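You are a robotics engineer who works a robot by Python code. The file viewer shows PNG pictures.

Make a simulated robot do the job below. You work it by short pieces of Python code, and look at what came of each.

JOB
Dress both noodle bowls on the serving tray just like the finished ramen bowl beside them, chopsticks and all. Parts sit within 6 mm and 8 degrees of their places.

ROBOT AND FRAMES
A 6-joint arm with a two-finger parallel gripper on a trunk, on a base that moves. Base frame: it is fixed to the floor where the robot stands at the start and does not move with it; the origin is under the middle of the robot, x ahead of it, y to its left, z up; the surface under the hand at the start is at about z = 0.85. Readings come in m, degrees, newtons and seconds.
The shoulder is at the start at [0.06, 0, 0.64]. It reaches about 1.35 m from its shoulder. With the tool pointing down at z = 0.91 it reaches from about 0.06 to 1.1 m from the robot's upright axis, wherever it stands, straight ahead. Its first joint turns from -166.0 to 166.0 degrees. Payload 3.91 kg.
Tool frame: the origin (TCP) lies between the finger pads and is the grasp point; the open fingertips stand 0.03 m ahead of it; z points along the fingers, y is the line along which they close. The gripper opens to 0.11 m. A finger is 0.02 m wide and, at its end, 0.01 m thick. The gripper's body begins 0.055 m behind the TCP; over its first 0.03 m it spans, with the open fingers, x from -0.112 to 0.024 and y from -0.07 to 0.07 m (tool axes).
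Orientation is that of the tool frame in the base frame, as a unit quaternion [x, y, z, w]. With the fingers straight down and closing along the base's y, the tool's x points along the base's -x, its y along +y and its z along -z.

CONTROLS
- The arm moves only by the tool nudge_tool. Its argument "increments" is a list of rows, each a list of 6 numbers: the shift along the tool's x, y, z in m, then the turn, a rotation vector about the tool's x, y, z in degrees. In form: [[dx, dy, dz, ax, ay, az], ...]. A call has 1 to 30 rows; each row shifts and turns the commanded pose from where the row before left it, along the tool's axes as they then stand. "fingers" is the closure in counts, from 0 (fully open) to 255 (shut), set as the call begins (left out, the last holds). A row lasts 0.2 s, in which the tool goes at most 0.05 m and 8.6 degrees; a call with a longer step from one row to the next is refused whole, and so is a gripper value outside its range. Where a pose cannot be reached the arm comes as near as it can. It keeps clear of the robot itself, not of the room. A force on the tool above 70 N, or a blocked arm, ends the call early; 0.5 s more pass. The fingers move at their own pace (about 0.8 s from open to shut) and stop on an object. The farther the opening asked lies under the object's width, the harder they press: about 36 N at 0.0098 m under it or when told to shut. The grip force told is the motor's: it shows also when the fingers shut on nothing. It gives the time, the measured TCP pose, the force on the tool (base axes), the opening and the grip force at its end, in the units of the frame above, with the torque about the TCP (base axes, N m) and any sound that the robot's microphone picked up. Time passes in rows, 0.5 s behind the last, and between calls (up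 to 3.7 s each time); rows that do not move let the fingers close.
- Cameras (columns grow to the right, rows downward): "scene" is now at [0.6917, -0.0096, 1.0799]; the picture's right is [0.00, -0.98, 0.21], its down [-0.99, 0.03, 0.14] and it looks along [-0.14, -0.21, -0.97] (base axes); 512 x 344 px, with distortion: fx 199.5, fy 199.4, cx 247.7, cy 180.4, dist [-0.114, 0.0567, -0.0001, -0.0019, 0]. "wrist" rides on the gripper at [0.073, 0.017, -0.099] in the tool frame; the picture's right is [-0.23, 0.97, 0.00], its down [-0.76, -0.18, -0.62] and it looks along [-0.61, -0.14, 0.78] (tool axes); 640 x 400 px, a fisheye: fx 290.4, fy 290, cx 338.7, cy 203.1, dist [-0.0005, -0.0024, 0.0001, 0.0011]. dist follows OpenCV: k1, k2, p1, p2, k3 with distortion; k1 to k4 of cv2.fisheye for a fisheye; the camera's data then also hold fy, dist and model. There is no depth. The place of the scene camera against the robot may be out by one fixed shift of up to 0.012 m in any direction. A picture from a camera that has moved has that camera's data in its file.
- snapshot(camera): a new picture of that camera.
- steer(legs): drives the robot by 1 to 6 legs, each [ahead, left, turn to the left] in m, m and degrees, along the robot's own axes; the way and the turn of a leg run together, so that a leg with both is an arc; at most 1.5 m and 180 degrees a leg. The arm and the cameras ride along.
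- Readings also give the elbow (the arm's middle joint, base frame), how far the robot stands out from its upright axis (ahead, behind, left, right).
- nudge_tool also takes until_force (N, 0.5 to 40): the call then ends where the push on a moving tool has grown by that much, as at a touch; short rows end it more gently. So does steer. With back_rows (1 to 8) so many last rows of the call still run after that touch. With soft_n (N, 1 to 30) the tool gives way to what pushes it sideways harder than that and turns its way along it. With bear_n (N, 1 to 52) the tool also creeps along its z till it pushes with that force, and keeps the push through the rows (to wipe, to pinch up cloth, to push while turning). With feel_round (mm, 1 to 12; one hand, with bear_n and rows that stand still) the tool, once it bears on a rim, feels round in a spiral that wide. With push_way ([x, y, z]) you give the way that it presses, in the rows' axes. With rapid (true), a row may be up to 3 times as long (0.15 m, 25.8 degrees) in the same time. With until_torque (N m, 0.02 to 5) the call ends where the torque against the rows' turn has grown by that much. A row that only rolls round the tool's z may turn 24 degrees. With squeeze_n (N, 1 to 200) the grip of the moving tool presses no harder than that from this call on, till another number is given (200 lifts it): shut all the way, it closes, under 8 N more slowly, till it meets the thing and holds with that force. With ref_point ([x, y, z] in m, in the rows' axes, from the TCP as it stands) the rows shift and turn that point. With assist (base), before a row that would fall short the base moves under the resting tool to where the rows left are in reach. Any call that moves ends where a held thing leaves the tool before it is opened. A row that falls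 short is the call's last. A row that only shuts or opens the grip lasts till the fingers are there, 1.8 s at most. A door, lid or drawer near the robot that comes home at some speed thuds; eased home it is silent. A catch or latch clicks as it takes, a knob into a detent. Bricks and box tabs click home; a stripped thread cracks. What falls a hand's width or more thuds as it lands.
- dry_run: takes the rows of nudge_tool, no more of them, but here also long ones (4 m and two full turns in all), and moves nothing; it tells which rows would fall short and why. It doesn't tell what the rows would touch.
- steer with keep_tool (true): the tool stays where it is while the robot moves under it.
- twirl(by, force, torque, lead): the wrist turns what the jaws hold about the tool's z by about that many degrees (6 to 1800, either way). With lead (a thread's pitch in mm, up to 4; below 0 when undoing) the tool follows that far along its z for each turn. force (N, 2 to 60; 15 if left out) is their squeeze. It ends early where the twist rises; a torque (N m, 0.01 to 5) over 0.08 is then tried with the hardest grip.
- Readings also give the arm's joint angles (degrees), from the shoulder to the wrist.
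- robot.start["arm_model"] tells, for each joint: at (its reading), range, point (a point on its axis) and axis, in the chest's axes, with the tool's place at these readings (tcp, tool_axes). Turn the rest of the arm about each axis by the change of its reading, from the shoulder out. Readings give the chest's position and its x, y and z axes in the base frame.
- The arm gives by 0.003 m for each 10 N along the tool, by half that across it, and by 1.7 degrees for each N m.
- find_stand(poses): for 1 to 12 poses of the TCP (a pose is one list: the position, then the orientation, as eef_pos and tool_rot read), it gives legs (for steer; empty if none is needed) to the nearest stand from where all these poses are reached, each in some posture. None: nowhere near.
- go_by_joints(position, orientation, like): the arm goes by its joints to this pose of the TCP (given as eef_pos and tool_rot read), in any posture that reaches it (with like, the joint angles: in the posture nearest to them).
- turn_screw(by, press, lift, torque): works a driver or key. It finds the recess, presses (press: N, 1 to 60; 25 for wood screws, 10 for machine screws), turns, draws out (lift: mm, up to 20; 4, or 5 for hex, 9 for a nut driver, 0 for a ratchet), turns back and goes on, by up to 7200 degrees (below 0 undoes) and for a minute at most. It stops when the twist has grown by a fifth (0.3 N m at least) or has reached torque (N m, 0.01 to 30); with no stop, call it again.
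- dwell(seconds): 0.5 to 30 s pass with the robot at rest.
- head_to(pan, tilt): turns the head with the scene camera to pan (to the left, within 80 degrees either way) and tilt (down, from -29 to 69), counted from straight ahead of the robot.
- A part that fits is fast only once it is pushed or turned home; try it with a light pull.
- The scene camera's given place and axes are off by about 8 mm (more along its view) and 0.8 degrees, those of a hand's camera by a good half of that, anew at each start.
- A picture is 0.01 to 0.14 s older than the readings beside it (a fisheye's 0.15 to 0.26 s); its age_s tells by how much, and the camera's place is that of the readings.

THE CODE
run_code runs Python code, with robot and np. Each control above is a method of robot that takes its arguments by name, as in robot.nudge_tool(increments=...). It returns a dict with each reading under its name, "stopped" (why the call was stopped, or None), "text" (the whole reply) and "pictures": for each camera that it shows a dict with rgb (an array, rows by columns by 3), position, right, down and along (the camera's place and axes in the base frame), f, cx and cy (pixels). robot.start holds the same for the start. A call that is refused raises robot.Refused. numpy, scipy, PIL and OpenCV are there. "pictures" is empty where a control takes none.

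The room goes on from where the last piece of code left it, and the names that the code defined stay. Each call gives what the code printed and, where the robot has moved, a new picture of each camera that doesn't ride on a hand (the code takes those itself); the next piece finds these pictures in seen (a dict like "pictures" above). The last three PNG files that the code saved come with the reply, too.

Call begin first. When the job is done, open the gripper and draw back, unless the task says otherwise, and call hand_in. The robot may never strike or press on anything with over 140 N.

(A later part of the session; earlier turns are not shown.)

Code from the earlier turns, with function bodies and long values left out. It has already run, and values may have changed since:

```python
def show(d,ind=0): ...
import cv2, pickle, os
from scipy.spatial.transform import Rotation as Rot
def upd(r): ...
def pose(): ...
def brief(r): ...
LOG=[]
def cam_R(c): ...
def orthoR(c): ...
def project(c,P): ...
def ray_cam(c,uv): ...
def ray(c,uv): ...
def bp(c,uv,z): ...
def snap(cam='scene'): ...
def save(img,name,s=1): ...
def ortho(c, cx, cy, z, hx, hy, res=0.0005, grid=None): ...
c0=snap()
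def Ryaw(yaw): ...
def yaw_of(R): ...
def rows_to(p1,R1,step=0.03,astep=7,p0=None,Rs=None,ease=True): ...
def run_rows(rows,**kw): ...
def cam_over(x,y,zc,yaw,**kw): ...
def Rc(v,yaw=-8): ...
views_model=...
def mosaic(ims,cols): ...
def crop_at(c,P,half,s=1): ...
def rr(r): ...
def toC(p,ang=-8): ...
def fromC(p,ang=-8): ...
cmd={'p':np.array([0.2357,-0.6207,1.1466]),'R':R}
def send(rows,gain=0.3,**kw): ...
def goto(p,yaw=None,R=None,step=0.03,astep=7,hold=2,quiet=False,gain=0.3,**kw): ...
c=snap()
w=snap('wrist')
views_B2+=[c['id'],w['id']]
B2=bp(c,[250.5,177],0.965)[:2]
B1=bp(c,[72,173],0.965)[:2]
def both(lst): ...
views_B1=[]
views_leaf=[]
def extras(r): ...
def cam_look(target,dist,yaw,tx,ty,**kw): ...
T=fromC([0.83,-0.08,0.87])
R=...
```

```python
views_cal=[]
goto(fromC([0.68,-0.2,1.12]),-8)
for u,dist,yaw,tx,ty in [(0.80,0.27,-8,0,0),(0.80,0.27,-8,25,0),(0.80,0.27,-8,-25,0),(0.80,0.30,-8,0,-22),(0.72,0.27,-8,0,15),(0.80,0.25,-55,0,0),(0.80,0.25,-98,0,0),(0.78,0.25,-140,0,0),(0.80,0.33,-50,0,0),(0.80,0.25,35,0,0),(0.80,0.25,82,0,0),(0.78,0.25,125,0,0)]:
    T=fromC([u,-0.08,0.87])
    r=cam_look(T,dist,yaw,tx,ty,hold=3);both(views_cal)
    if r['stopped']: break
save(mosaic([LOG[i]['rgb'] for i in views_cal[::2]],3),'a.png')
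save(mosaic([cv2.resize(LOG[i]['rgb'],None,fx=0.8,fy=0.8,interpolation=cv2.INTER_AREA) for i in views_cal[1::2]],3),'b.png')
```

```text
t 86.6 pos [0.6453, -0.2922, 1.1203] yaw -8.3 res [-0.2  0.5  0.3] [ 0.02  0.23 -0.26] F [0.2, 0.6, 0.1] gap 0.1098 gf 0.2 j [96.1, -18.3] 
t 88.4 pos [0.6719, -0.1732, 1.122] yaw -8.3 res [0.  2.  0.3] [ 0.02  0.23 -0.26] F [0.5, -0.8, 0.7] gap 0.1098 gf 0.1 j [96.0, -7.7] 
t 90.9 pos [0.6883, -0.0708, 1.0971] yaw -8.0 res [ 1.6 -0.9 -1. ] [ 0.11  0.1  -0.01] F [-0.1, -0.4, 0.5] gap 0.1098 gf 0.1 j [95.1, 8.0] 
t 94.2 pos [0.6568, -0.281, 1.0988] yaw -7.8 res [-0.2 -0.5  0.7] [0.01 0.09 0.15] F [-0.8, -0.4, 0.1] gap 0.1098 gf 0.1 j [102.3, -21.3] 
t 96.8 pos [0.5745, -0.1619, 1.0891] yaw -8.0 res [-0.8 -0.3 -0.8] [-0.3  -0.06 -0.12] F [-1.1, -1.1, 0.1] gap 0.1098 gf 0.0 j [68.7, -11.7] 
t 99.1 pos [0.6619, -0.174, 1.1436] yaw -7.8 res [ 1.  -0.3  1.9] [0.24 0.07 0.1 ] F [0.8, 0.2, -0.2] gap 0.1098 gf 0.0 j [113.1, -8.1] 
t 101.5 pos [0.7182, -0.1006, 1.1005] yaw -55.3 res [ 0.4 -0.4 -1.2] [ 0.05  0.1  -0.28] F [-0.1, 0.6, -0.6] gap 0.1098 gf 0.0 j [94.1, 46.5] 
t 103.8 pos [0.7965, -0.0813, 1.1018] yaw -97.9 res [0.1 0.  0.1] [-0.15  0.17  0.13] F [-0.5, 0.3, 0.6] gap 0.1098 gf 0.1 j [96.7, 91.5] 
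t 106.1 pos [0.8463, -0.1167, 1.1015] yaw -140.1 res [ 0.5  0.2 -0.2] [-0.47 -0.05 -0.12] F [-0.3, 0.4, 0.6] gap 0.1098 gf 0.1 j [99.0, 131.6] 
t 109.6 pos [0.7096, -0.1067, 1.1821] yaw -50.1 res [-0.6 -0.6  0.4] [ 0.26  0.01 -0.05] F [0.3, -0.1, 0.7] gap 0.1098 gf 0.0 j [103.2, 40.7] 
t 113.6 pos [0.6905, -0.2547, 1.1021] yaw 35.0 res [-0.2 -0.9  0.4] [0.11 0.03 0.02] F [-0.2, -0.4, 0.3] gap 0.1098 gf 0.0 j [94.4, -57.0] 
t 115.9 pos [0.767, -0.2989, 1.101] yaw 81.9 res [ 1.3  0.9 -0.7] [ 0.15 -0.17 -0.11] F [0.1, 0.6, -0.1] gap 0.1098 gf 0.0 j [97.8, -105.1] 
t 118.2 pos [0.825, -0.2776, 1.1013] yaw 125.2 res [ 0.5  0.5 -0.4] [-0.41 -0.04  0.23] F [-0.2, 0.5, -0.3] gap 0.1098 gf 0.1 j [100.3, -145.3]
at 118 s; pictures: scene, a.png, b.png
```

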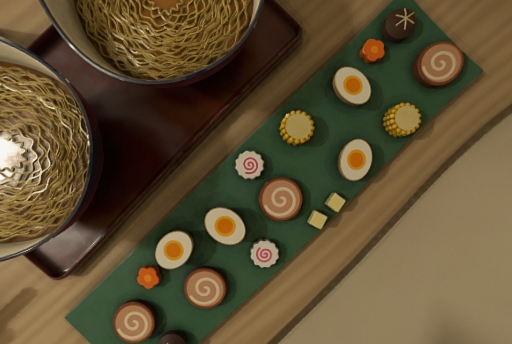

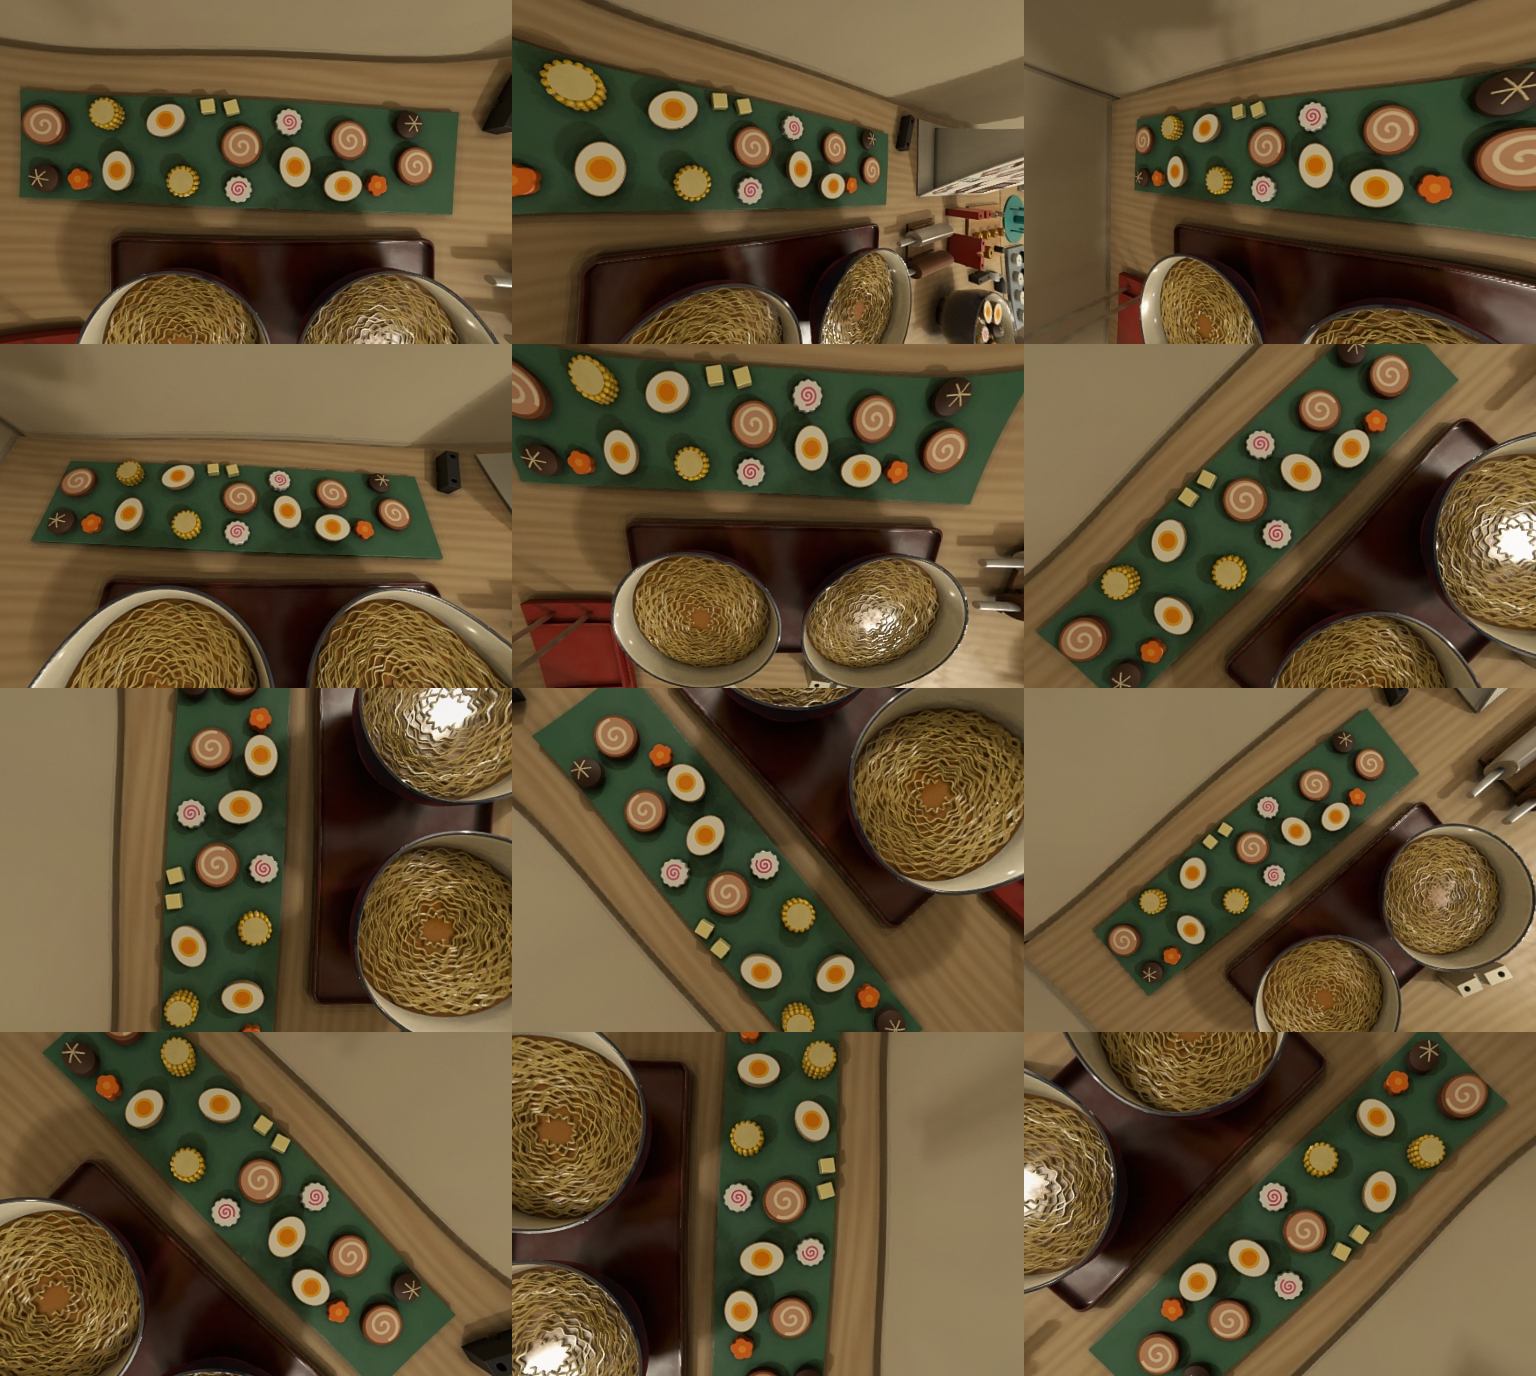

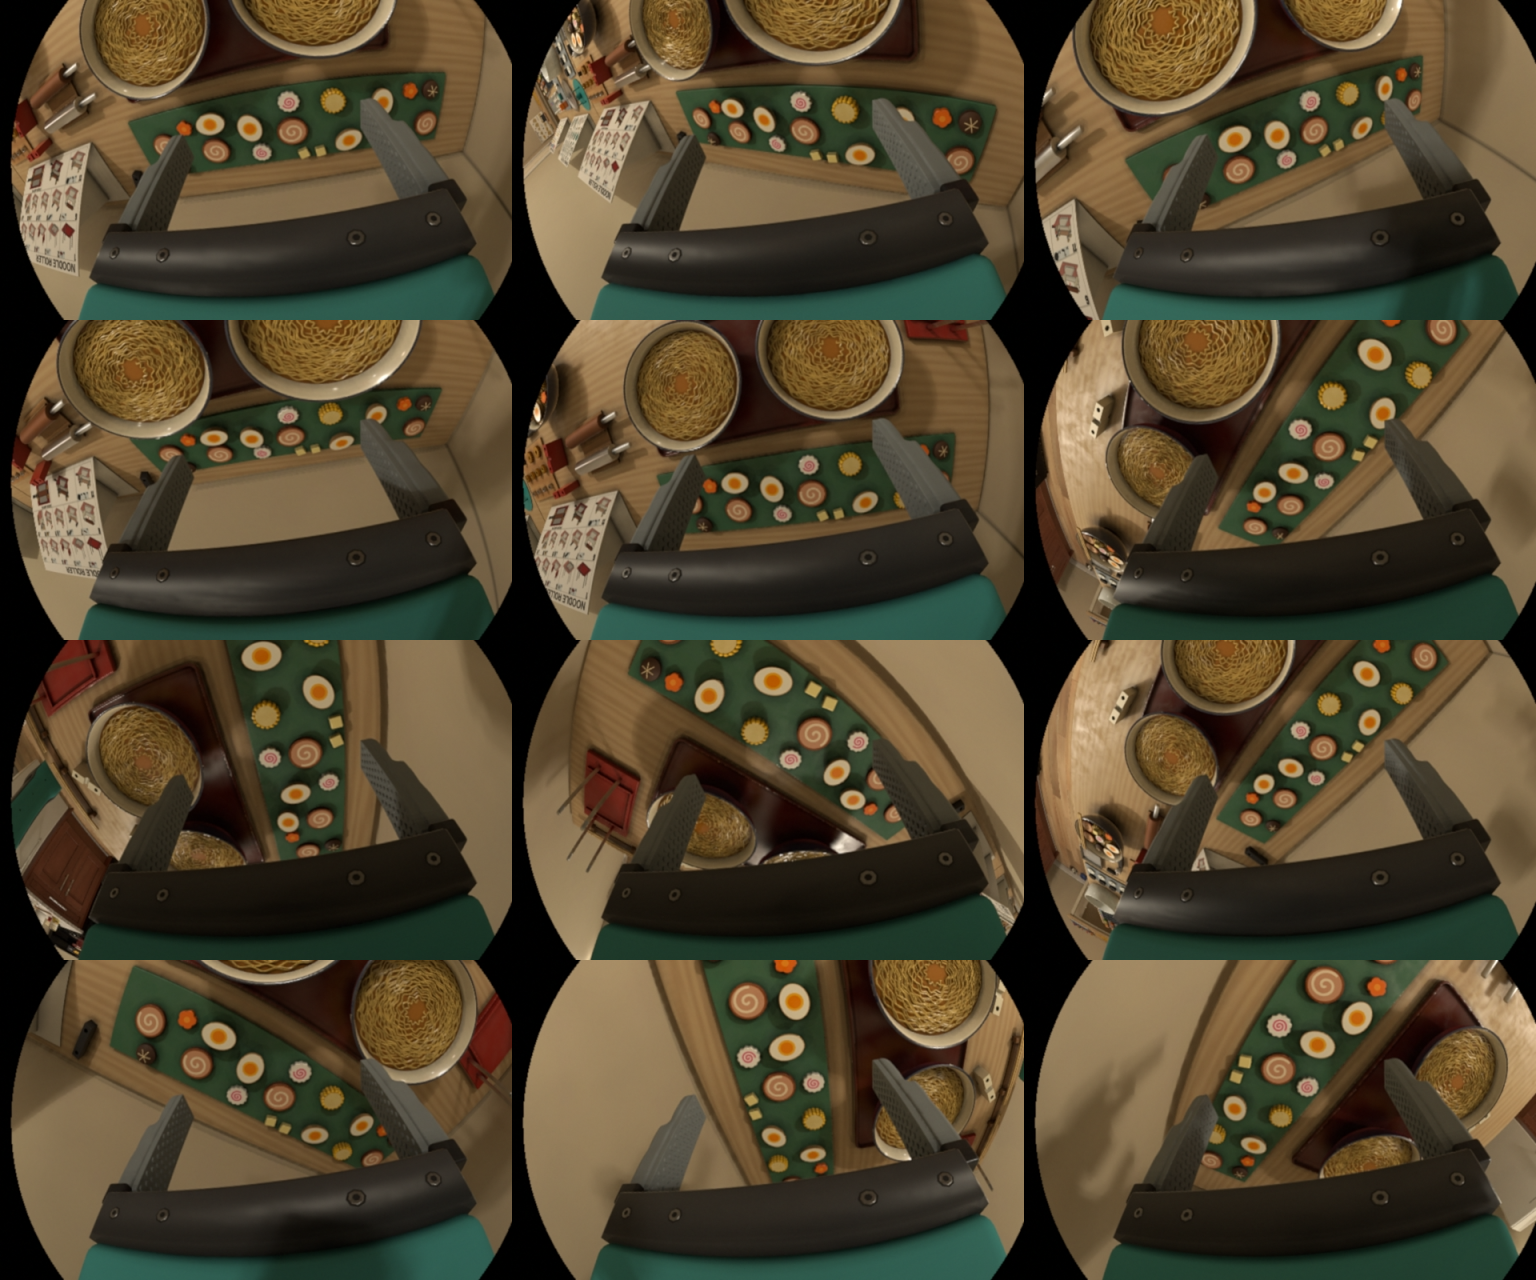

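```python
views_ch=[]
goto(fromC([0.55,-0.1,1.17]),-8)
for (u,v),z,yaw in [((0.36,0.0),1.17,-8),((0.36,0.14),1.17,-8)]:
    q=fromC([u,v]);off=Rot.from_euler('z',yaw,degrees=True).apply([0.1103,0,0.0183])
    t=robot.dry_run(increments=rows_to(np.array([q[0],q[1],z])-off,Ryaw(yaw),0.03,7,cmd['p'],cmd['R']))['text'];print(t)
    if 'every row' not in t: break
    r=cam_over(q[0],q[1],z,yaw,hold=3);c,w=both(views_ch);print(r['joint angles'],r['elbow'])
save(LOG[views_ch[0]],'a.png',2);save(c,'b.png',2);save(w,'w.png',2)
```

```text
t 122.9 pos [0.5315, -0.1762, 1.1698] yaw -7.9 res [ 0.8 -0.6 -0.2] [ 0.33 -0.14  0.09] F [0.1, 0.7, 0.1] gap 0.1098 gf 0.1 j [100.1, -12.5] 
every row is in reach
t 126.7 pos [0.2472, -0.033, 1.1504] yaw -8.0 res [-0.1  1.8 -1.3] [ 0.11 -0.12 -0.02] F [0.3, 0.9, 0.3] gap 0.1098 gf 0.0 j [107.9, -2.7] 
[10.7, -36.6, 0.0, 108.6, 0.2, 107.9, -2.7] [-0.2531, 0.0589, 1.1441]
every row is in reach
t 128.6 pos [0.267, 0.102, 1.1486] yaw -8.0 res [ 0.2 -1.9 -3.1] [-0.01 -0.11 -0.02] F [-0.4, 0.5, -0.2] gap 0.1098 gf 0.2 j [105.7, 34.5] 
[-26.5, -33.0, 0.0, 107.3, -0.1, 105.7, 34.5] [-0.1956, -0.1273, 1.1628]
at 129 s; pictures: scene, a.png, b.png, w.png
```

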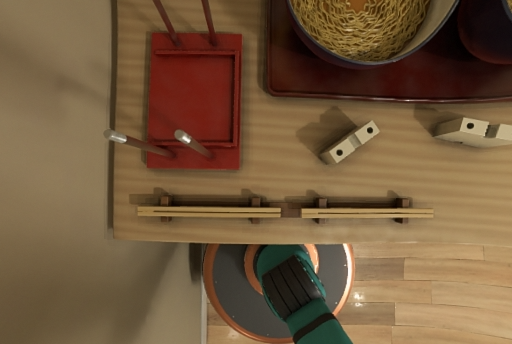

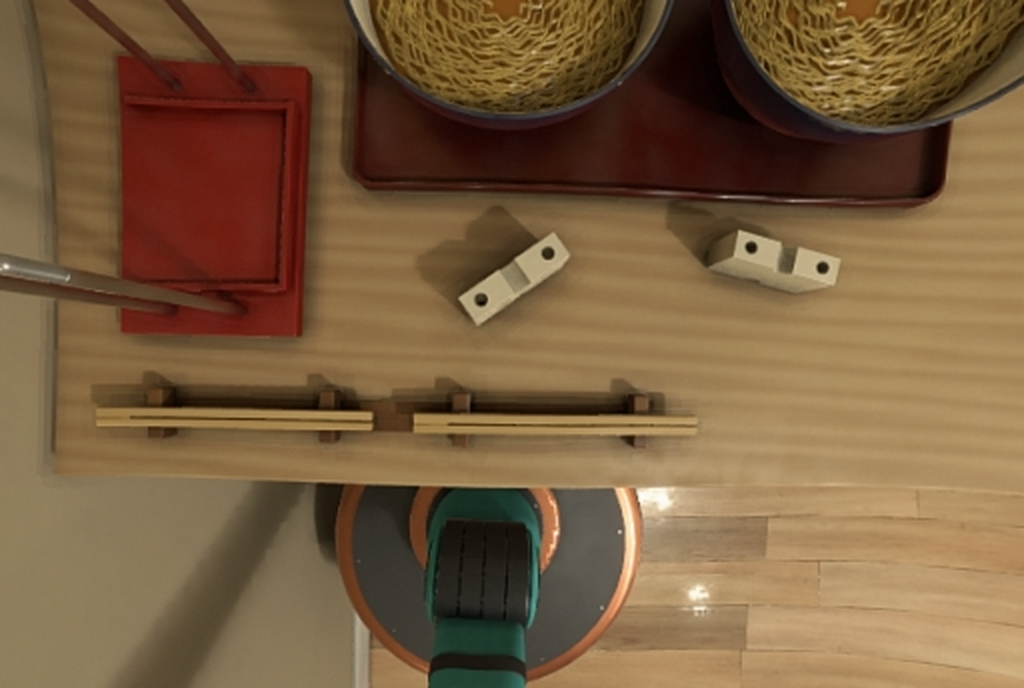

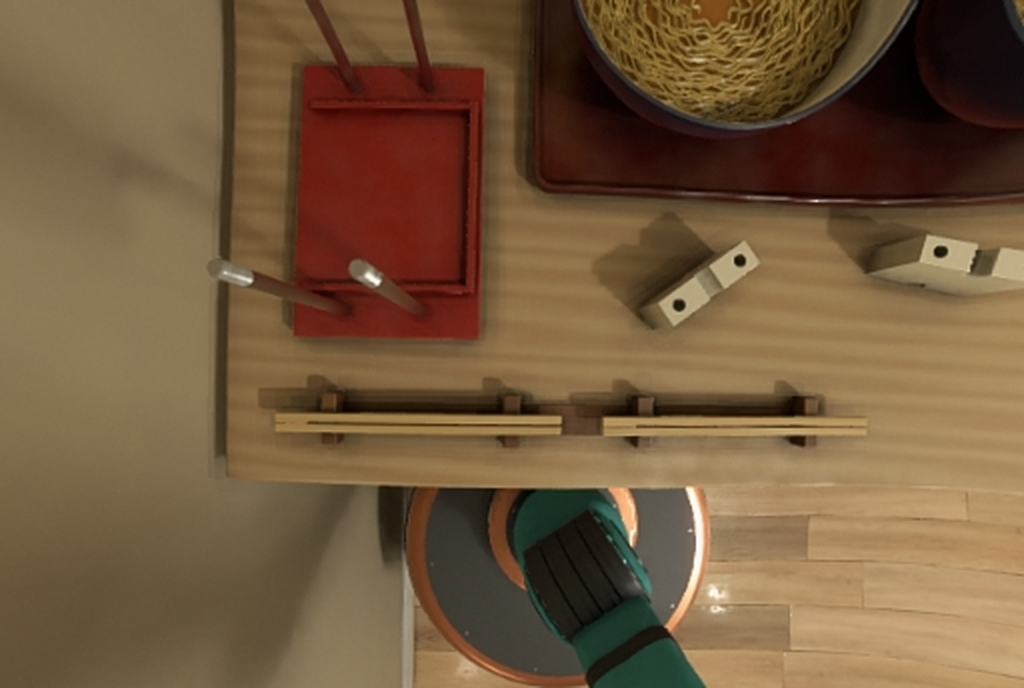

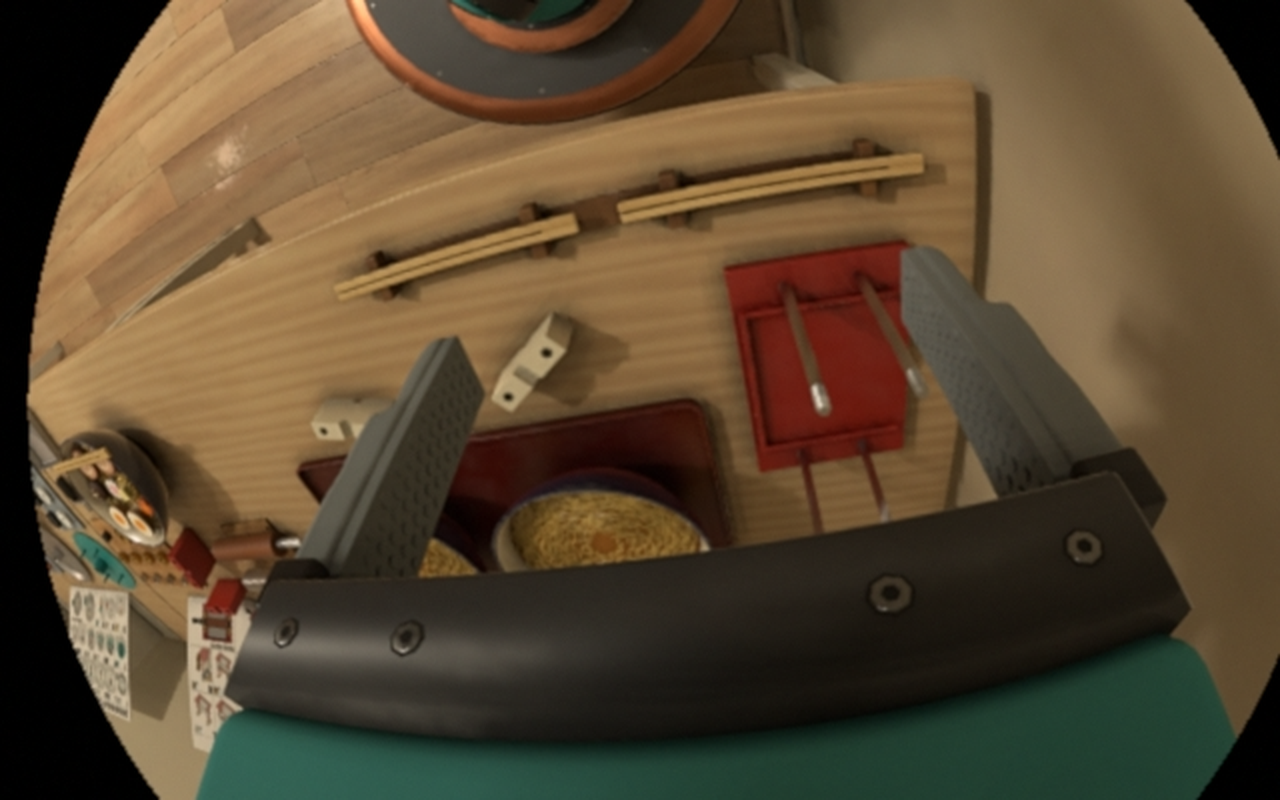

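```python
from scipy.optimize import least_squares
from scipy.sparse import lil_matrix
CAL={'scene':np.zeros(6),'wrist':np.zeros(6),'shift':np.zeros(3)}
VERR={}
def corr(c,cal=None,ve=None,useve=True):
    cal=cal or CAL
    k=cal[c['cam']];R=orthoR(c);p=np.array(c['position'],float)
    p=p+R.T@k[:3]; R=Rot.from_rotvec(k[3:]).as_matrix()@R
    if c['cam']=='scene': p=p+cal['shift']
    if ve is None and useve: ve=VERR.get(c.get('vid',c['id']-(c['cam']=='wrist')))
    if ve is not None:
        D=Rot.from_rotvec(ve[3:]).as_matrix()
        p=c['tcp']+D@(p-c['tcp'])+ve[:3];R=R@D.T
    o=dict(c);o['position']=p;o['right'],o['down'],o['along']=R;return o
def patch(c,P,half,res=0.0005,ang=0):
    n=int(round(half/res));g=np.arange(n,-n-1,-1)*res
    X,Y=np.meshgrid(g,g,indexing='ij');ca,sa=np.cos(np.radians(ang)),np.sin(np.radians(ang))
    W=np.stack([P[0]+ca*X-sa*Y,P[1]+sa*X+ca*Y,np.full_like(X,P[2])],-1)
    uv=project(c,W).astype(np.float32)
    ok=(uv[...,0]>1)&(uv[...,0]<c['rgb'].shape[1]-2)&(uv[...,1]>1)&(uv[...,1]<c['rgb'].shape[0]-2)
    return cv2.remap(c['rgb'],uv[...,0],uv[...,1],cv2.INTER_CUBIC),ok
def feat(im):
    f=im.astype(np.float32); return cv2.GaussianBlur(f,(0,0),1.0)
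def match(T,rad,c,P,search,res=0.0005):
    I,ok=patch(c,P,rad+search,res)
    n=T.shape[0]//2;yy,xx=np.mgrid[-n:n+1,-n:n+1];M=((xx**2+yy**2)<=n*n).astype(np.float32)
    S=cv2.matchTemplate(feat(I),feat(T),cv2.TM_CCOEFF_NORMED,mask=M)
    S=np.nan_to_num(S,nan=-1,posinf=-1,neginf=-1)
    i,j=np.unravel_index(S.argmax(),S.shape)
    if not(0<i<S.shape[0]-1 and 0<j<S.shape[1]-1): return None,0
    if not ok[i:i+2*n+1,j:j+2*n+1].all(): return None,0
    di=0.5*(S[i-1,j]-S[i+1,j])/(S[i-1,j]-2*S[i,j]+S[i+1,j]);dj=0.5*(S[i,j-1]-S[i,j+1])/(S[i,j-1]-2*S[i,j]+S[i,j+1])
    m=S.shape[0]//2
    return np.array([P[0]-(i+di-m)*res,P[1]-(j+dj-m)*res,P[2]]),S[i,j]
px={'pork1':(44,124),'corn1':(106,112),'egg1':(165,120),'butter1':(207,106),'butter2':(231,107),'pork2':(241,146),'naruto1':(289,121),'pork3':(349,139),'shii1':(413,123),'pork4':(415,166),'shii2':(39,178),'carrot1':(78,178),'egg2':(117,171),'corn2':(182,180),'naruto2':(238,189),'egg3':(295,167),'egg4':(343,186),'carrot2':(377,185)}
kind=lambda n:n.rstrip('0123456789').replace('m_','')
Z0={'pork':0.872,'corn':0.885,'egg':0.88,'butter':0.872,'naruto':0.872,'shii':0.877,'carrot':0.87}
RAD={'pork':0.019,'corn':0.017,'egg':0.016,'butter':0.009,'naruto':0.012,'shii':0.011,'carrot':0.010}
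PT={n:bp(LOG[views_cal[0]],uv,Z0[kind(n)]) for n,uv in px.items()}
mpx={'m_egg1':(607,240),'m_egg2':(781,301),'m_carrot1':(476,322),'m_butter1':(403,463),'m_naruto1':(631,454),'m_shii1':(842,470),'m_pork1':(520,620),'m_pork2':(735,622)}
MZ={'egg':0.94,'carrot':0.93,'butter':0.958,'naruto':0.933,'shii':0.937,'pork':0.93}
for n,uv in mpx.items(): PT[n]=bp(LOG[26],(np.array(uv)+0.5)/2.5-0.5,MZ[kind(n)])
def bestview(P,ids):
    sc=[np.linalg.norm(np.array(LOG[i]['position'])[:2]-P[:2])+0.5*(LOG[i]['position'][2]-P[2]) for i in ids if LOG[i]['cam']=='scene']
    return [i for i in ids if LOG[i]['cam']=='scene'][int(np.argmin(sc))]
REF={n:bestview(P,views_model if n.startswith('m_') else views_leaf) for n,P in PT.items()}
save(mosaic([cv2.resize(patch(LOG[REF[n]],PT[n],0.035)[0],None,fx=1.5,fy=1.5) for n in PT],7),'a.png')
for n in PT: print(n,toC(PT[n]),REF[n])
```

```text
pork1 [0.8785 0.2061 0.872 ] 46
corn1 [0.8902 0.1092 0.885 ] 48
egg1 [0.8789 0.0303 0.88  ] 48
butter1 [ 0.8995 -0.0242  0.872 ] 50
butter2 [ 0.8976 -0.0568  0.872 ] 50
pork2 [ 0.8443 -0.0702  0.872 ] 50
naruto1 [ 0.8784 -0.1352  0.872 ] 52
pork3 [ 0.8548 -0.219   0.872 ] 54
shii1 [ 0.8772 -0.3095  0.877 ] 56
pork4 [ 0.8177 -0.3165  0.872 ] 56
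shii2 [0.8027 0.2088 0.877 ] 46
carrot1 [0.8025 0.1615 0.87  ] 46
egg2 [0.8116 0.0968 0.88  ] 48
corn2 [0.7992 0.0054 0.885 ] 50
naruto2 [ 0.7868 -0.0659  0.872 ] 50
egg3 [ 0.8155 -0.1408  0.88  ] 52
egg4 [ 0.7903 -0.2058  0.88  ] 54
carrot2 [ 0.791 -0.261  0.87 ] 54
m_egg1 [ 0.4883 -0.6682  0.94  ] 12
m_egg2 [ 0.4718 -0.716   0.94  ] 26
m_carrot1 [ 0.4683 -0.6296  0.93  ] 26
m_butter1 [ 0.4275 -0.6205  0.958 ] 14
m_naruto1 [ 0.4297 -0.675   0.933 ] 26
m_shii1 [ 0.4253 -0.7343  0.937 ] 18
m_pork1 [ 0.3808 -0.6427  0.93  ] 16
m_pork2 [ 0.3802 -0.7059  0.93  ] 16
at 129 s; pictures: a.png
```

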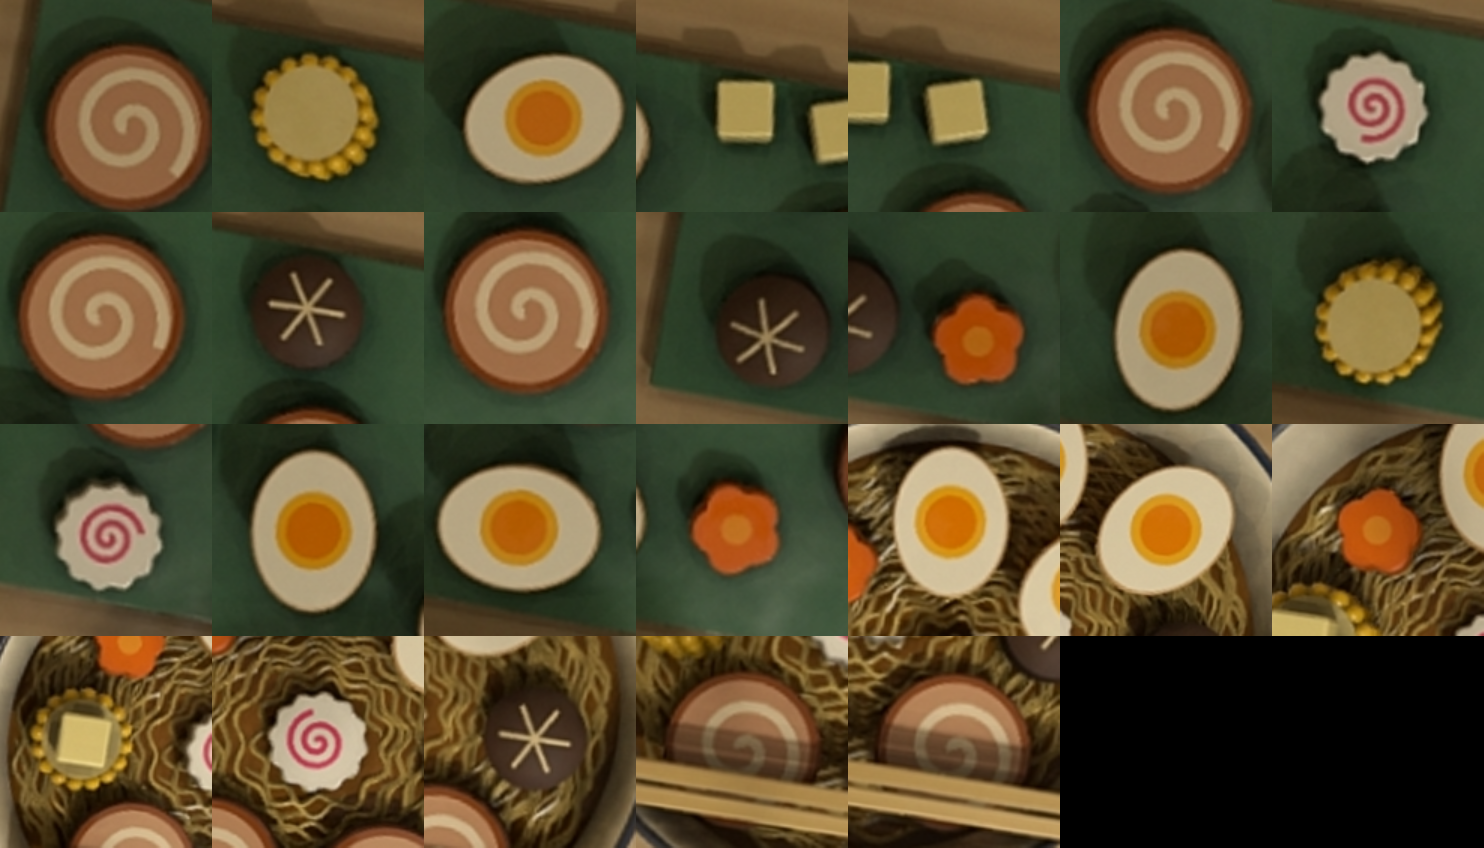

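```python
tile={'pork1':(128,126),'corn1':(100,114),'egg1':(119,118),'butter1':(109,110),'butter2':(109,111),'pork2':(110,111),'naruto1':(101,107),'pork3':(101,104),'shii1':(94,98),'pork4':(102,99),'shii2':(131,125),'carrot1':(130,129),'egg2':(118,118),'corn2':(102,116),'naruto2':(108,111),'egg3':(101,107),'egg4':(95,104),'carrot2':(100,105),'m_egg1':(103,98),'m_egg2':(105,105),'m_carrot1':(105,106),'m_butter1':(83,103),'m_naruto1':(105,105),'m_shii1':(110,104)}
REFUV={}
for n,(a,b) in tile.items():
    P=PT[n]+np.array([-(b-105.5)/3000,-(a-105.5)/3000,0]);REFUV[n]=project(LOG[REF[n]],P);PT[n]=P
FE=list(tile)
def gather(search,thr=0.8,ids=None):
    obs=[]
    for n in FE:
        cr=corr(LOG[REF[n]]);P=bp(cr,REFUV[n],PT[n][2]);rad=RAD[kind(n)]
        T,_=patch(cr,P,rad)
        obs.append((n,REF[n],REFUV[n],1.0))
        for i in (views_model if n.startswith('m_') else views_leaf+views_cal+views_B1+views_B2+[0]):
            if i==REF[n]: continue
            c=corr(LOG[i]);d=PT[n]-c['position'];L=np.linalg.norm(d)
            if -d[2]/L<0.62 or L>0.45: continue
            if (d@c['along'])/L<0.55: continue
            Q,s=match(T,rad,c,PT[n],search)
            if Q is not None and s>thr: obs.append((n,i,project(c,Q),s))
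    return obs
def vid(i): return i-(LOG[i]['cam']=='wrist')
def BA(obs,shift_sigma=0.005,sp=0.001,sa=np.radians(0.2),spx=0.4):
    names=sorted(set(o[0] for o in obs));vids=sorted(set(vid(o[1]) for o in obs))
    byv={}
    for o in obs: byv.setdefault(o[1],[]).append(o)
    nP=len(names);nV=len(vids)
    x0=np.concatenate([CAL['scene'],CAL['wrist'],CAL['shift']]+[PT[n] for n in names]+[VERR.get(v,np.zeros(6)) for v in vids])
    def un(x): return {'scene':x[:6],'wrist':x[6:12],'shift':x[12:15]},x[15:15+3*nP].reshape(-1,3),x[15+3*nP:].reshape(-1,6)
    idx={i:[names.index(o[0]) for o in os] for i,os in byv.items()};uvs={i:np.array([o[2] for o in os]) for i,os in byv.items()}
    def f(x):
        cal,P,V=un(x);out=[]
        for i in byv:
            c=corr(LOG[i],cal,V[vids.index(vid(i))]);out.append(((project(c,P[idx[i]])-uvs[i])/spx).ravel())
        out=np.concatenate(out);out=np.sign(out)*np.sqrt(2*4*(np.sqrt(1+out**2/4)-1)+1e-18)
        return np.concatenate([out,(V/np.array([sp]*3+[sa]*3)).ravel(),x[:3]/0.008,x[3:6]/0.02,x[6:9]/0.005,x[9:12]/0.01,x[12:15]/shift_sigma])
    m=len(f(x0));S=lil_matrix((m,len(x0)),dtype=int);r=0
    for i in byv:
        vv=15+3*nP+6*vids.index(vid(i))
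        for k in idx[i]:
            S[r:r+2,:15]=1;S[r:r+2,15+3*k:18+3*k]=1;S[r:r+2,vv:vv+6]=1;r+=2
    nob=r
    for k in range(6*nV): S[r+k,15+3*nP+k]=1
    r+=6*nV
    for k in range(15): S[r+k,k]=1
    from scipy.optimize._numdiff import approx_derivative,group_columns
    g=group_columns(S);x=x0
    for it in range(12):
        J=approx_derivative(f,x,method='2-point',abs_step=1e-6,sparsity=(S,g)).toarray();F=f(x)
        dx=np.linalg.solve(J.T@J+1e-3*np.eye(len(x)),-J.T@F);a=1
        while a>0.01 and (f(x+a*dx)**2).sum()>(F**2).sum(): a/=2
        x=x+a*dx
        if np.abs(a*dx).max()<2e-6: break
    cal,P,V=un(x);CAL.update({k:v.copy() for k,v in cal.items()})
    for n,p in zip(names,P): PT[n]=p.copy()
    for v,e in zip(vids,V): VERR[v]=e.copy()
    sd=np.sqrt(np.diag(np.linalg.inv(J.T@J)))
    F=f(x);print('nobs',nob//2,'rms px',np.sqrt((F[:nob]**2).mean())*spx,'it',it)
    for k,s in (('scene',0),('wrist',6)): print(k,'dt mm',(CAL[k][:3]*1000).round(1),'+-',(sd[s:s+3]*1000).round(1),'rot deg',np.degrees(CAL[k][3:]).round(2),'+-',np.degrees(sd[s+3:s+6]).round(2))
    print('shift',(CAL['shift']*1000).round(1),(sd[12:15]*1000).round(1),'view err rms',(V[:,:3].std(0)*1000).round(2),np.degrees(V[:,3:].std(0)).round(2))
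import time
t=time.time()
obs=gather(0.014,0.85);BA(obs);print(time.time()-t)
obs=gather(0.005,0.85);BA(obs)
obs=gather(0.003,0.85);BA(obs)
for n in FE: print(n,toC(PT[n]),sum(o[0]==n for o in obs))
```

```text
nobs 363 rms px 0.14676809831766324 it 9
scene dt mm [0.7 8.3 5.5] +- [0.4 0.4 1.5] rot deg [ 0.29 -0.79  0.7 ] +- [0.08 0.07 0.1 ]
wrist dt mm [-0.3  1.2  2.6] +- [0.7 1.3 1.5] rot deg [ 0.49 -0.46  0.65] +- [0.12 0.11 0.1 ]
shift [-1.6  0.2 -0.6] [0.1 0.1 1.1] view err rms [0.17 0.19 0.22] [0.04 0.02 0.04]
21.201248168945312
nobs 529 rms px 0.24298328578467202 it 6
scene dt mm [0.8 8.3 5.2] +- [0.3 0.4 1.5] rot deg [ 0.29 -0.78  0.71] +- [0.07 0.06 0.1 ]
wrist dt mm [-0.3 -0.9  4.9] +- [0.5 1.1 1.3] rot deg [ 0.57 -0.47  0.65] +- [0.08 0.08 0.09]
shift [-1.8  0.1 -3.5] [0.1 0.1 0.5] view err rms [0.2  0.26 0.49] [0.05 0.03 0.03]
nobs 532 rms px 0.2449585966826241 it 4
scene dt mm [0.8 8.3 5.2] +- [0.3 0.4 1.5] rot deg [ 0.29 -0.78  0.72] +- [0.07 0.06 0.1 ]
wrist dt mm [-0.2 -1.   5. ] +- [0.5 1.1 1.3] rot deg [ 0.57 -0.45  0.65] +- [0.08 0.08 0.09]
shift [-1.8  0.1 -3.6] [0.1 0.1 0.5] view err rms [0.2  0.26 0.49] [0.05 0.03 0.04]
pork1 [0.8607 0.193  0.8697] 10
corn1 [0.8752 0.1073 0.878 ] 18
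egg1 [0.8643 0.0238 0.8782] 32
butter1 [ 0.8855 -0.0286  0.8694] 13
butter2 [ 0.8841 -0.0601  0.8695] 17
pork2 [ 0.8325 -0.0744  0.8692] 35
naruto1 [ 0.8659 -0.1371  0.8693] 26
pork3 [ 0.8437 -0.2215  0.8693] 26
shii1 [ 0.8667 -0.3089  0.8763] 11
pork4 [ 0.8096 -0.3191  0.8695] 16
shii2 [0.7885 0.1939 0.8758] 15
carrot1 [0.7873 0.1487 0.8691] 22
egg2 [0.7988 0.0875 0.8782] 25
corn2 [0.7848 0.0018 0.8777] 29
naruto2 [ 0.7765 -0.0704  0.8692] 40
egg3 [ 0.8054 -0.1432  0.8783] 37
egg4 [ 0.7814 -0.2078  0.8783] 39
carrot2 [ 0.7826 -0.2624  0.8694] 26
m_egg1 [ 0.4793 -0.6701  0.9263] 18
m_egg2 [ 0.4635 -0.7197  0.9262] 18
m_carrot1 [ 0.4577 -0.6313  0.9175] 11
m_butter1 [ 0.4165 -0.6167  0.9361] 17
m_naruto1 [ 0.419  -0.6777  0.9173] 17
m_shii1 [ 0.4148 -0.7387  0.924 ] 14
at 129 s; pictures: none, as the robot has not moved
```

```python
for i in (views_leaf+views_cal)[::2]:
    c=LOG[i];w=LOG[i+1];R=Rot.from_quat(c['tq']);Rcm=Rot.from_quat(c['cmdq'])
    print(i,(R.inv().apply(c['position']-c['tcp'])*1000).round(1),(R.inv().apply(w['position']-c['tcp'])*1000).round(1),'read-cmd',((c['tcp']-c['cmdp'])*1000).round(1),'verr',(VERR[i][:3]*1000).round(1),np.degrees(VERR[i][3:]).round(2))
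```

```text
46 [-110.3    0.2  -16.7] [ 71.8  16.6 -98.7] read-cmd [-0.3  0.   0.7] verr [-0.2 -0.1 -1.3] [-0.16  0.02  0.01]
48 [-110.2   -0.4  -17.4] [ 73.3  14.9 -98.8] read-cmd [0.3 0.2 0.3] verr [ 0.4 -0.  -0. ] [ 0.02  0.02 -0.02]
50 [-109.5    0.4  -16.5] [ 73.3  14.6 -97.2] read-cmd [ 0.7 -0.7  0.8] verr [ 0.2  0.8 -0.1] [-0.09 -0.03  0.05]
52 [-109.3    0.3  -18.2] [ 74.3  15.7 -98.8] read-cmd [ 0.7 -0.7 -0.4] verr [ 0.6 -0.2  0.4] [ 0.05  0.06 -0.07]
54 [-109.     0.4  -17.6] [ 73.8  16.4 -98.5] read-cmd [ 0.6 -0.8  0.2] verr [-0.2  0.4 -0.5] [ 0.01 -0.06 -0.  ]
56 [-110.6   -0.5  -17.7] [ 72.2  15.2 -99. ] read-cmd [-0.4  1.1  0.4] verr [-0.1  0.1 -0.1] [-0.01 -0.01 -0.03]
58 [-110.7   -0.6  -16.9] [ 72.2  14.9 -98.1] read-cmd [0.  1.4 0.2] verr [-0.1 -0.3  0.1] [ 0.02 -0.02  0.01]
60 [-109.7   -0.2  -18. ] [ 74.2  14.8 -98.1] read-cmd [ 1.1 -0.7 -0.7] verr [0.2 0.1 0.5] [ 0.04  0.01 -0.06]
62 [-109.8    0.6  -17.5] [ 72.7  16.7 -99.1] read-cmd [-0.2 -0.3  0.5] verr [ 0.1  0.5 -0.2] [0.   0.   0.02]
64 [-110.5   -0.2  -18. ] [ 72.9  15.6 -98.5] read-cmd [-0.6 -0.2 -0.5] verr [0.2 0.3 0.2] [-0.06  0.   -0.01]
66 [-109.8   -0.   -16.1] [ 73.9  16.3 -98.2] read-cmd [ 0.7 -0.2  1.4] verr [-0.4 -0.4  0.1] [ 0.06 -0.04 -0.01]
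68 [-109.3   -0.5  -17.9] [ 72.9  15.5 -99.6] read-cmd [ 0.3 -0.3 -0.8] verr [-0.  -0.2  0.2] [ 0.02 -0.01  0.02]
70 [-109.7    1.   -17.1] [ 71.9  17.2 -97.9] read-cmd [0.  0.  0.1] verr [-0.2  0.1  0.3] [-0.01  0.01 -0.01]
72 [-110.1    0.1  -17.8] [  72.7   17.8 -100.2] read-cmd [ 0.4  0.1 -0.1] verr [-0.3  0.1  0.2] [-0.01 -0.01  0.07]
74 [-109.8    0.6  -17.8] [ 73.   17.  -97.9] read-cmd [-0.4 -0.4  0.3] verr [-0.1 -0.2  0.2] [0.02 0.01 0.  ]
76 [-110.7   -0.   -16.8] [ 73.6  16.2 -97.5] read-cmd [-0.2 -0.6  0.3] verr [ 0.1 -0.1  0.1] [-0.02  0.02  0.02]
78 [-109.2    0.9  -18.6] [ 74.6  17.4 -99. ] read-cmd [ 0.9  0.6 -0.5] verr [ 0.2 -0.7 -0.3] [ 0.09 -0.05  0.07]
80 [-110.     0.3  -18.7] [ 73.5  18.  -99.2] read-cmd [ 0.3  0.4 -0.3] verr [-0.1 -0.1  0. ] [-0.   -0.01  0.02]
at 129 s; pictures: none, as the robot has not moved
```

```python
from scipy.ndimage import map_coordinates,gaussian_filter1d
def rim_points(c,C,z,r,win=0.008):
    # inner edge of the dark rim band: bright inside -> dark outside
    g=c['rgb'].astype(float).mean(2);th=np.radians(np.arange(0,360,4));ds=np.arange(-win,win,0.0002);out=[]
    for t in th:
        P=np.stack([C[0]+(r+ds)*np.cos(t),C[1]+(r+ds)*np.sin(t),np.full_like(ds,z)],-1);uv=project(c,P)
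        if uv.min()<2 or uv[:,0].max()>g.shape[1]-3 or uv[:,1].max()>g.shape[0]-3: continue
        pr=map_coordinates(g,[uv[:,1],uv[:,0]],order=1);d=gaussian_filter1d(pr,2,order=1)
        k=d[3:-3].argmin()+3
        if d[k]<-2.0 and pr[max(0,k-8)]>85: out.append(uv[k])
    return np.array(out)
def fit_rim(ids,C,z,r=0.093):
    x=np.array([C[0],C[1],z,r])
    for win in (0.012,0.005,0.003):
        cs=[corr(LOG[i]) for i in ids];pts=[rim_points(c,x[:2],x[2],x[3],win) for c in cs]
        def f(x): return np.concatenate([np.linalg.norm(bp(c,p,x[2])[:,:2]-x[:2],axis=1)-x[3] for c,p in zip(cs,pts) if len(p)>3])*1000
        s=least_squares(f,x,loss='soft_l1',f_scale=0.4,x_scale=0.001);x=s.x
    per=[]
    for c,p in zip(cs,pts):
        if len(p)>30:
            s2=least_squares(lambda y:(np.linalg.norm(bp(c,p,x[2])[:,:2]-y[:2],axis=1)-y[2])*1000,[x[0],x[1],x[3]],loss='soft_l1',f_scale=0.4,x_scale=0.001);per.append(((s2.x-x[[0,1,3]])*1000).round(1))
    print('rim',x,'C',toC(x[:2]),'med res',np.median(np.abs(s.fun)).round(2),len(s.fun),per)
    return x
RIM={}
RIM['m']=fit_rim(views_model[::2],PT['m_naruto1'],0.942)
RIM[2]=fit_rim(views_B2[::2],fromC([0.591,-0.236]),0.948)
RIM[1]=fit_rim(views_B1[::2],fromC([0.595,-0.01]),0.948)
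def orthoC(c,u,v,z,hu,hv,res=0.00025,ang=-8):
    us=np.arange(u+hu,u-hu-1e-9,-res);vs=np.arange(v+hv,v-hv-1e-9,-res)
    U,V=np.meshgrid(us,vs,indexing='ij')
    uv=project(c,fromC(np.stack([U,V,np.full_like(U,z)],-1),ang)).astype(np.float32)
    return cv2.remap(c['rgb'],uv[...,0],uv[...,1],cv2.INTER_CUBIC)
m=toC(RIM['m'][:2])
save(orthoC(corr(LOG[26]),m[0],m[1],0.922,0.125,0.125),'a.png')
```

```text
rim [ 0.3206 -0.7296  0.9289  0.0992] C [ 0.419  -0.6779] med res 0.41 680 [array([-0.1, -0.1,  0.1]), array([-0.3,  0.3,  0. ]), array([ 0. , -0.4,  0.4]), array([-0.1, -0.1, -0.1]), array([-0.1, -0.4,  0.9]), array([-0.2,  0.1, -0.3]), array([-0.1, -0.1,  0.3]), array([ 0.3,  0.1, -0.4]), array([-0.2, -0.3, -0.8])]
rim [ 0.5522 -0.3175  0.9341  0.0991] C [ 0.5911 -0.2376] med res 0.19 437 [array([ 0.1, -0. ,  0. ]), array([-0., -0., -0.]), array([ 0. ,  0.1, -0. ]), array([-0. , -0. , -0.1]), array([-0. , -0. ,  0.1])]
rim [ 0.5857 -0.0899  0.9342  0.0991] C [ 0.5925 -0.0075] med res 0.17 345 [array([-0.1,  0. , -0. ]), array([-0. , -0.1, -0. ]), array([0.1, 0.1, 0. ]), array([ 0.1, -0. ,  0. ])]
at 129 s; pictures: a.png
```

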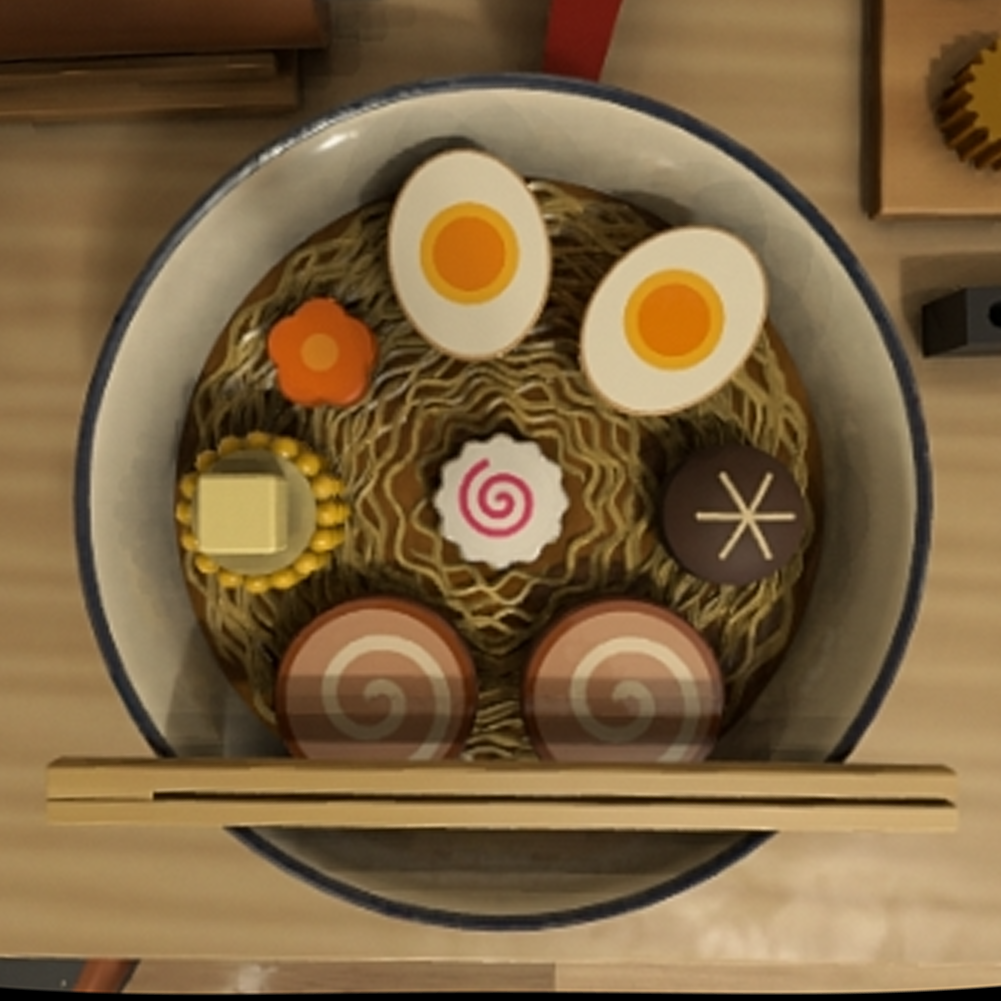

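```python
def vview(c,P,half=0.04,n=300,up=(0,0,1)):
    # virtual pinhole view centred on P
    d=np.array(P)-c['position'];L=np.linalg.norm(d);d/=L
    rt=np.cross(d,up);rt/=np.linalg.norm(rt);dn=np.cross(d,rt)
    g=np.linspace(-half,half,n);A,B=np.meshgrid(g,g)
    W=np.array(P)+A[...,None]*rt+B[...,None]*dn
    uv=project(c,W).astype(np.float32);return cv2.remap(c['rgb'],uv[...,0],uv[...,1],cv2.INTER_CUBIC)
ims=[]
for n in ['egg1','egg2','egg3','egg4','shii1','shii2','corn1','corn2','pork2','pork3','carrot1','carrot2','naruto1','naruto2','butter1','butter2']:
    best=None
    for i in views_leaf+views_cal+views_B1+views_B2:
        c=corr(LOG[i]);d=PT[n]-c['position'];L=np.linalg.norm(d);uv=project(c,PT[n])
        if LOG[i]['cam']!='scene' or not(25<uv[0]<490 and 20<uv[1]<325) or d@c['along']/L<0.55: continue
        s=np.hypot(d[0],d[1])/L/L**0.7
        if best is None or s>best[0]: best=(s,i,np.degrees(np.arcsin(-d[2]/L)))
    im=vview(corr(LOG[best[1]]),PT[n]-[0,0,0.008]);cv2.putText(im,'%s el%.0f'%(n,best[2]),(4,14),0,0.5,(255,255,255),1);ims.append(im)
save(mosaic(ims,4),'a.png')
```

```text
at 129 s; pictures: a.png
```

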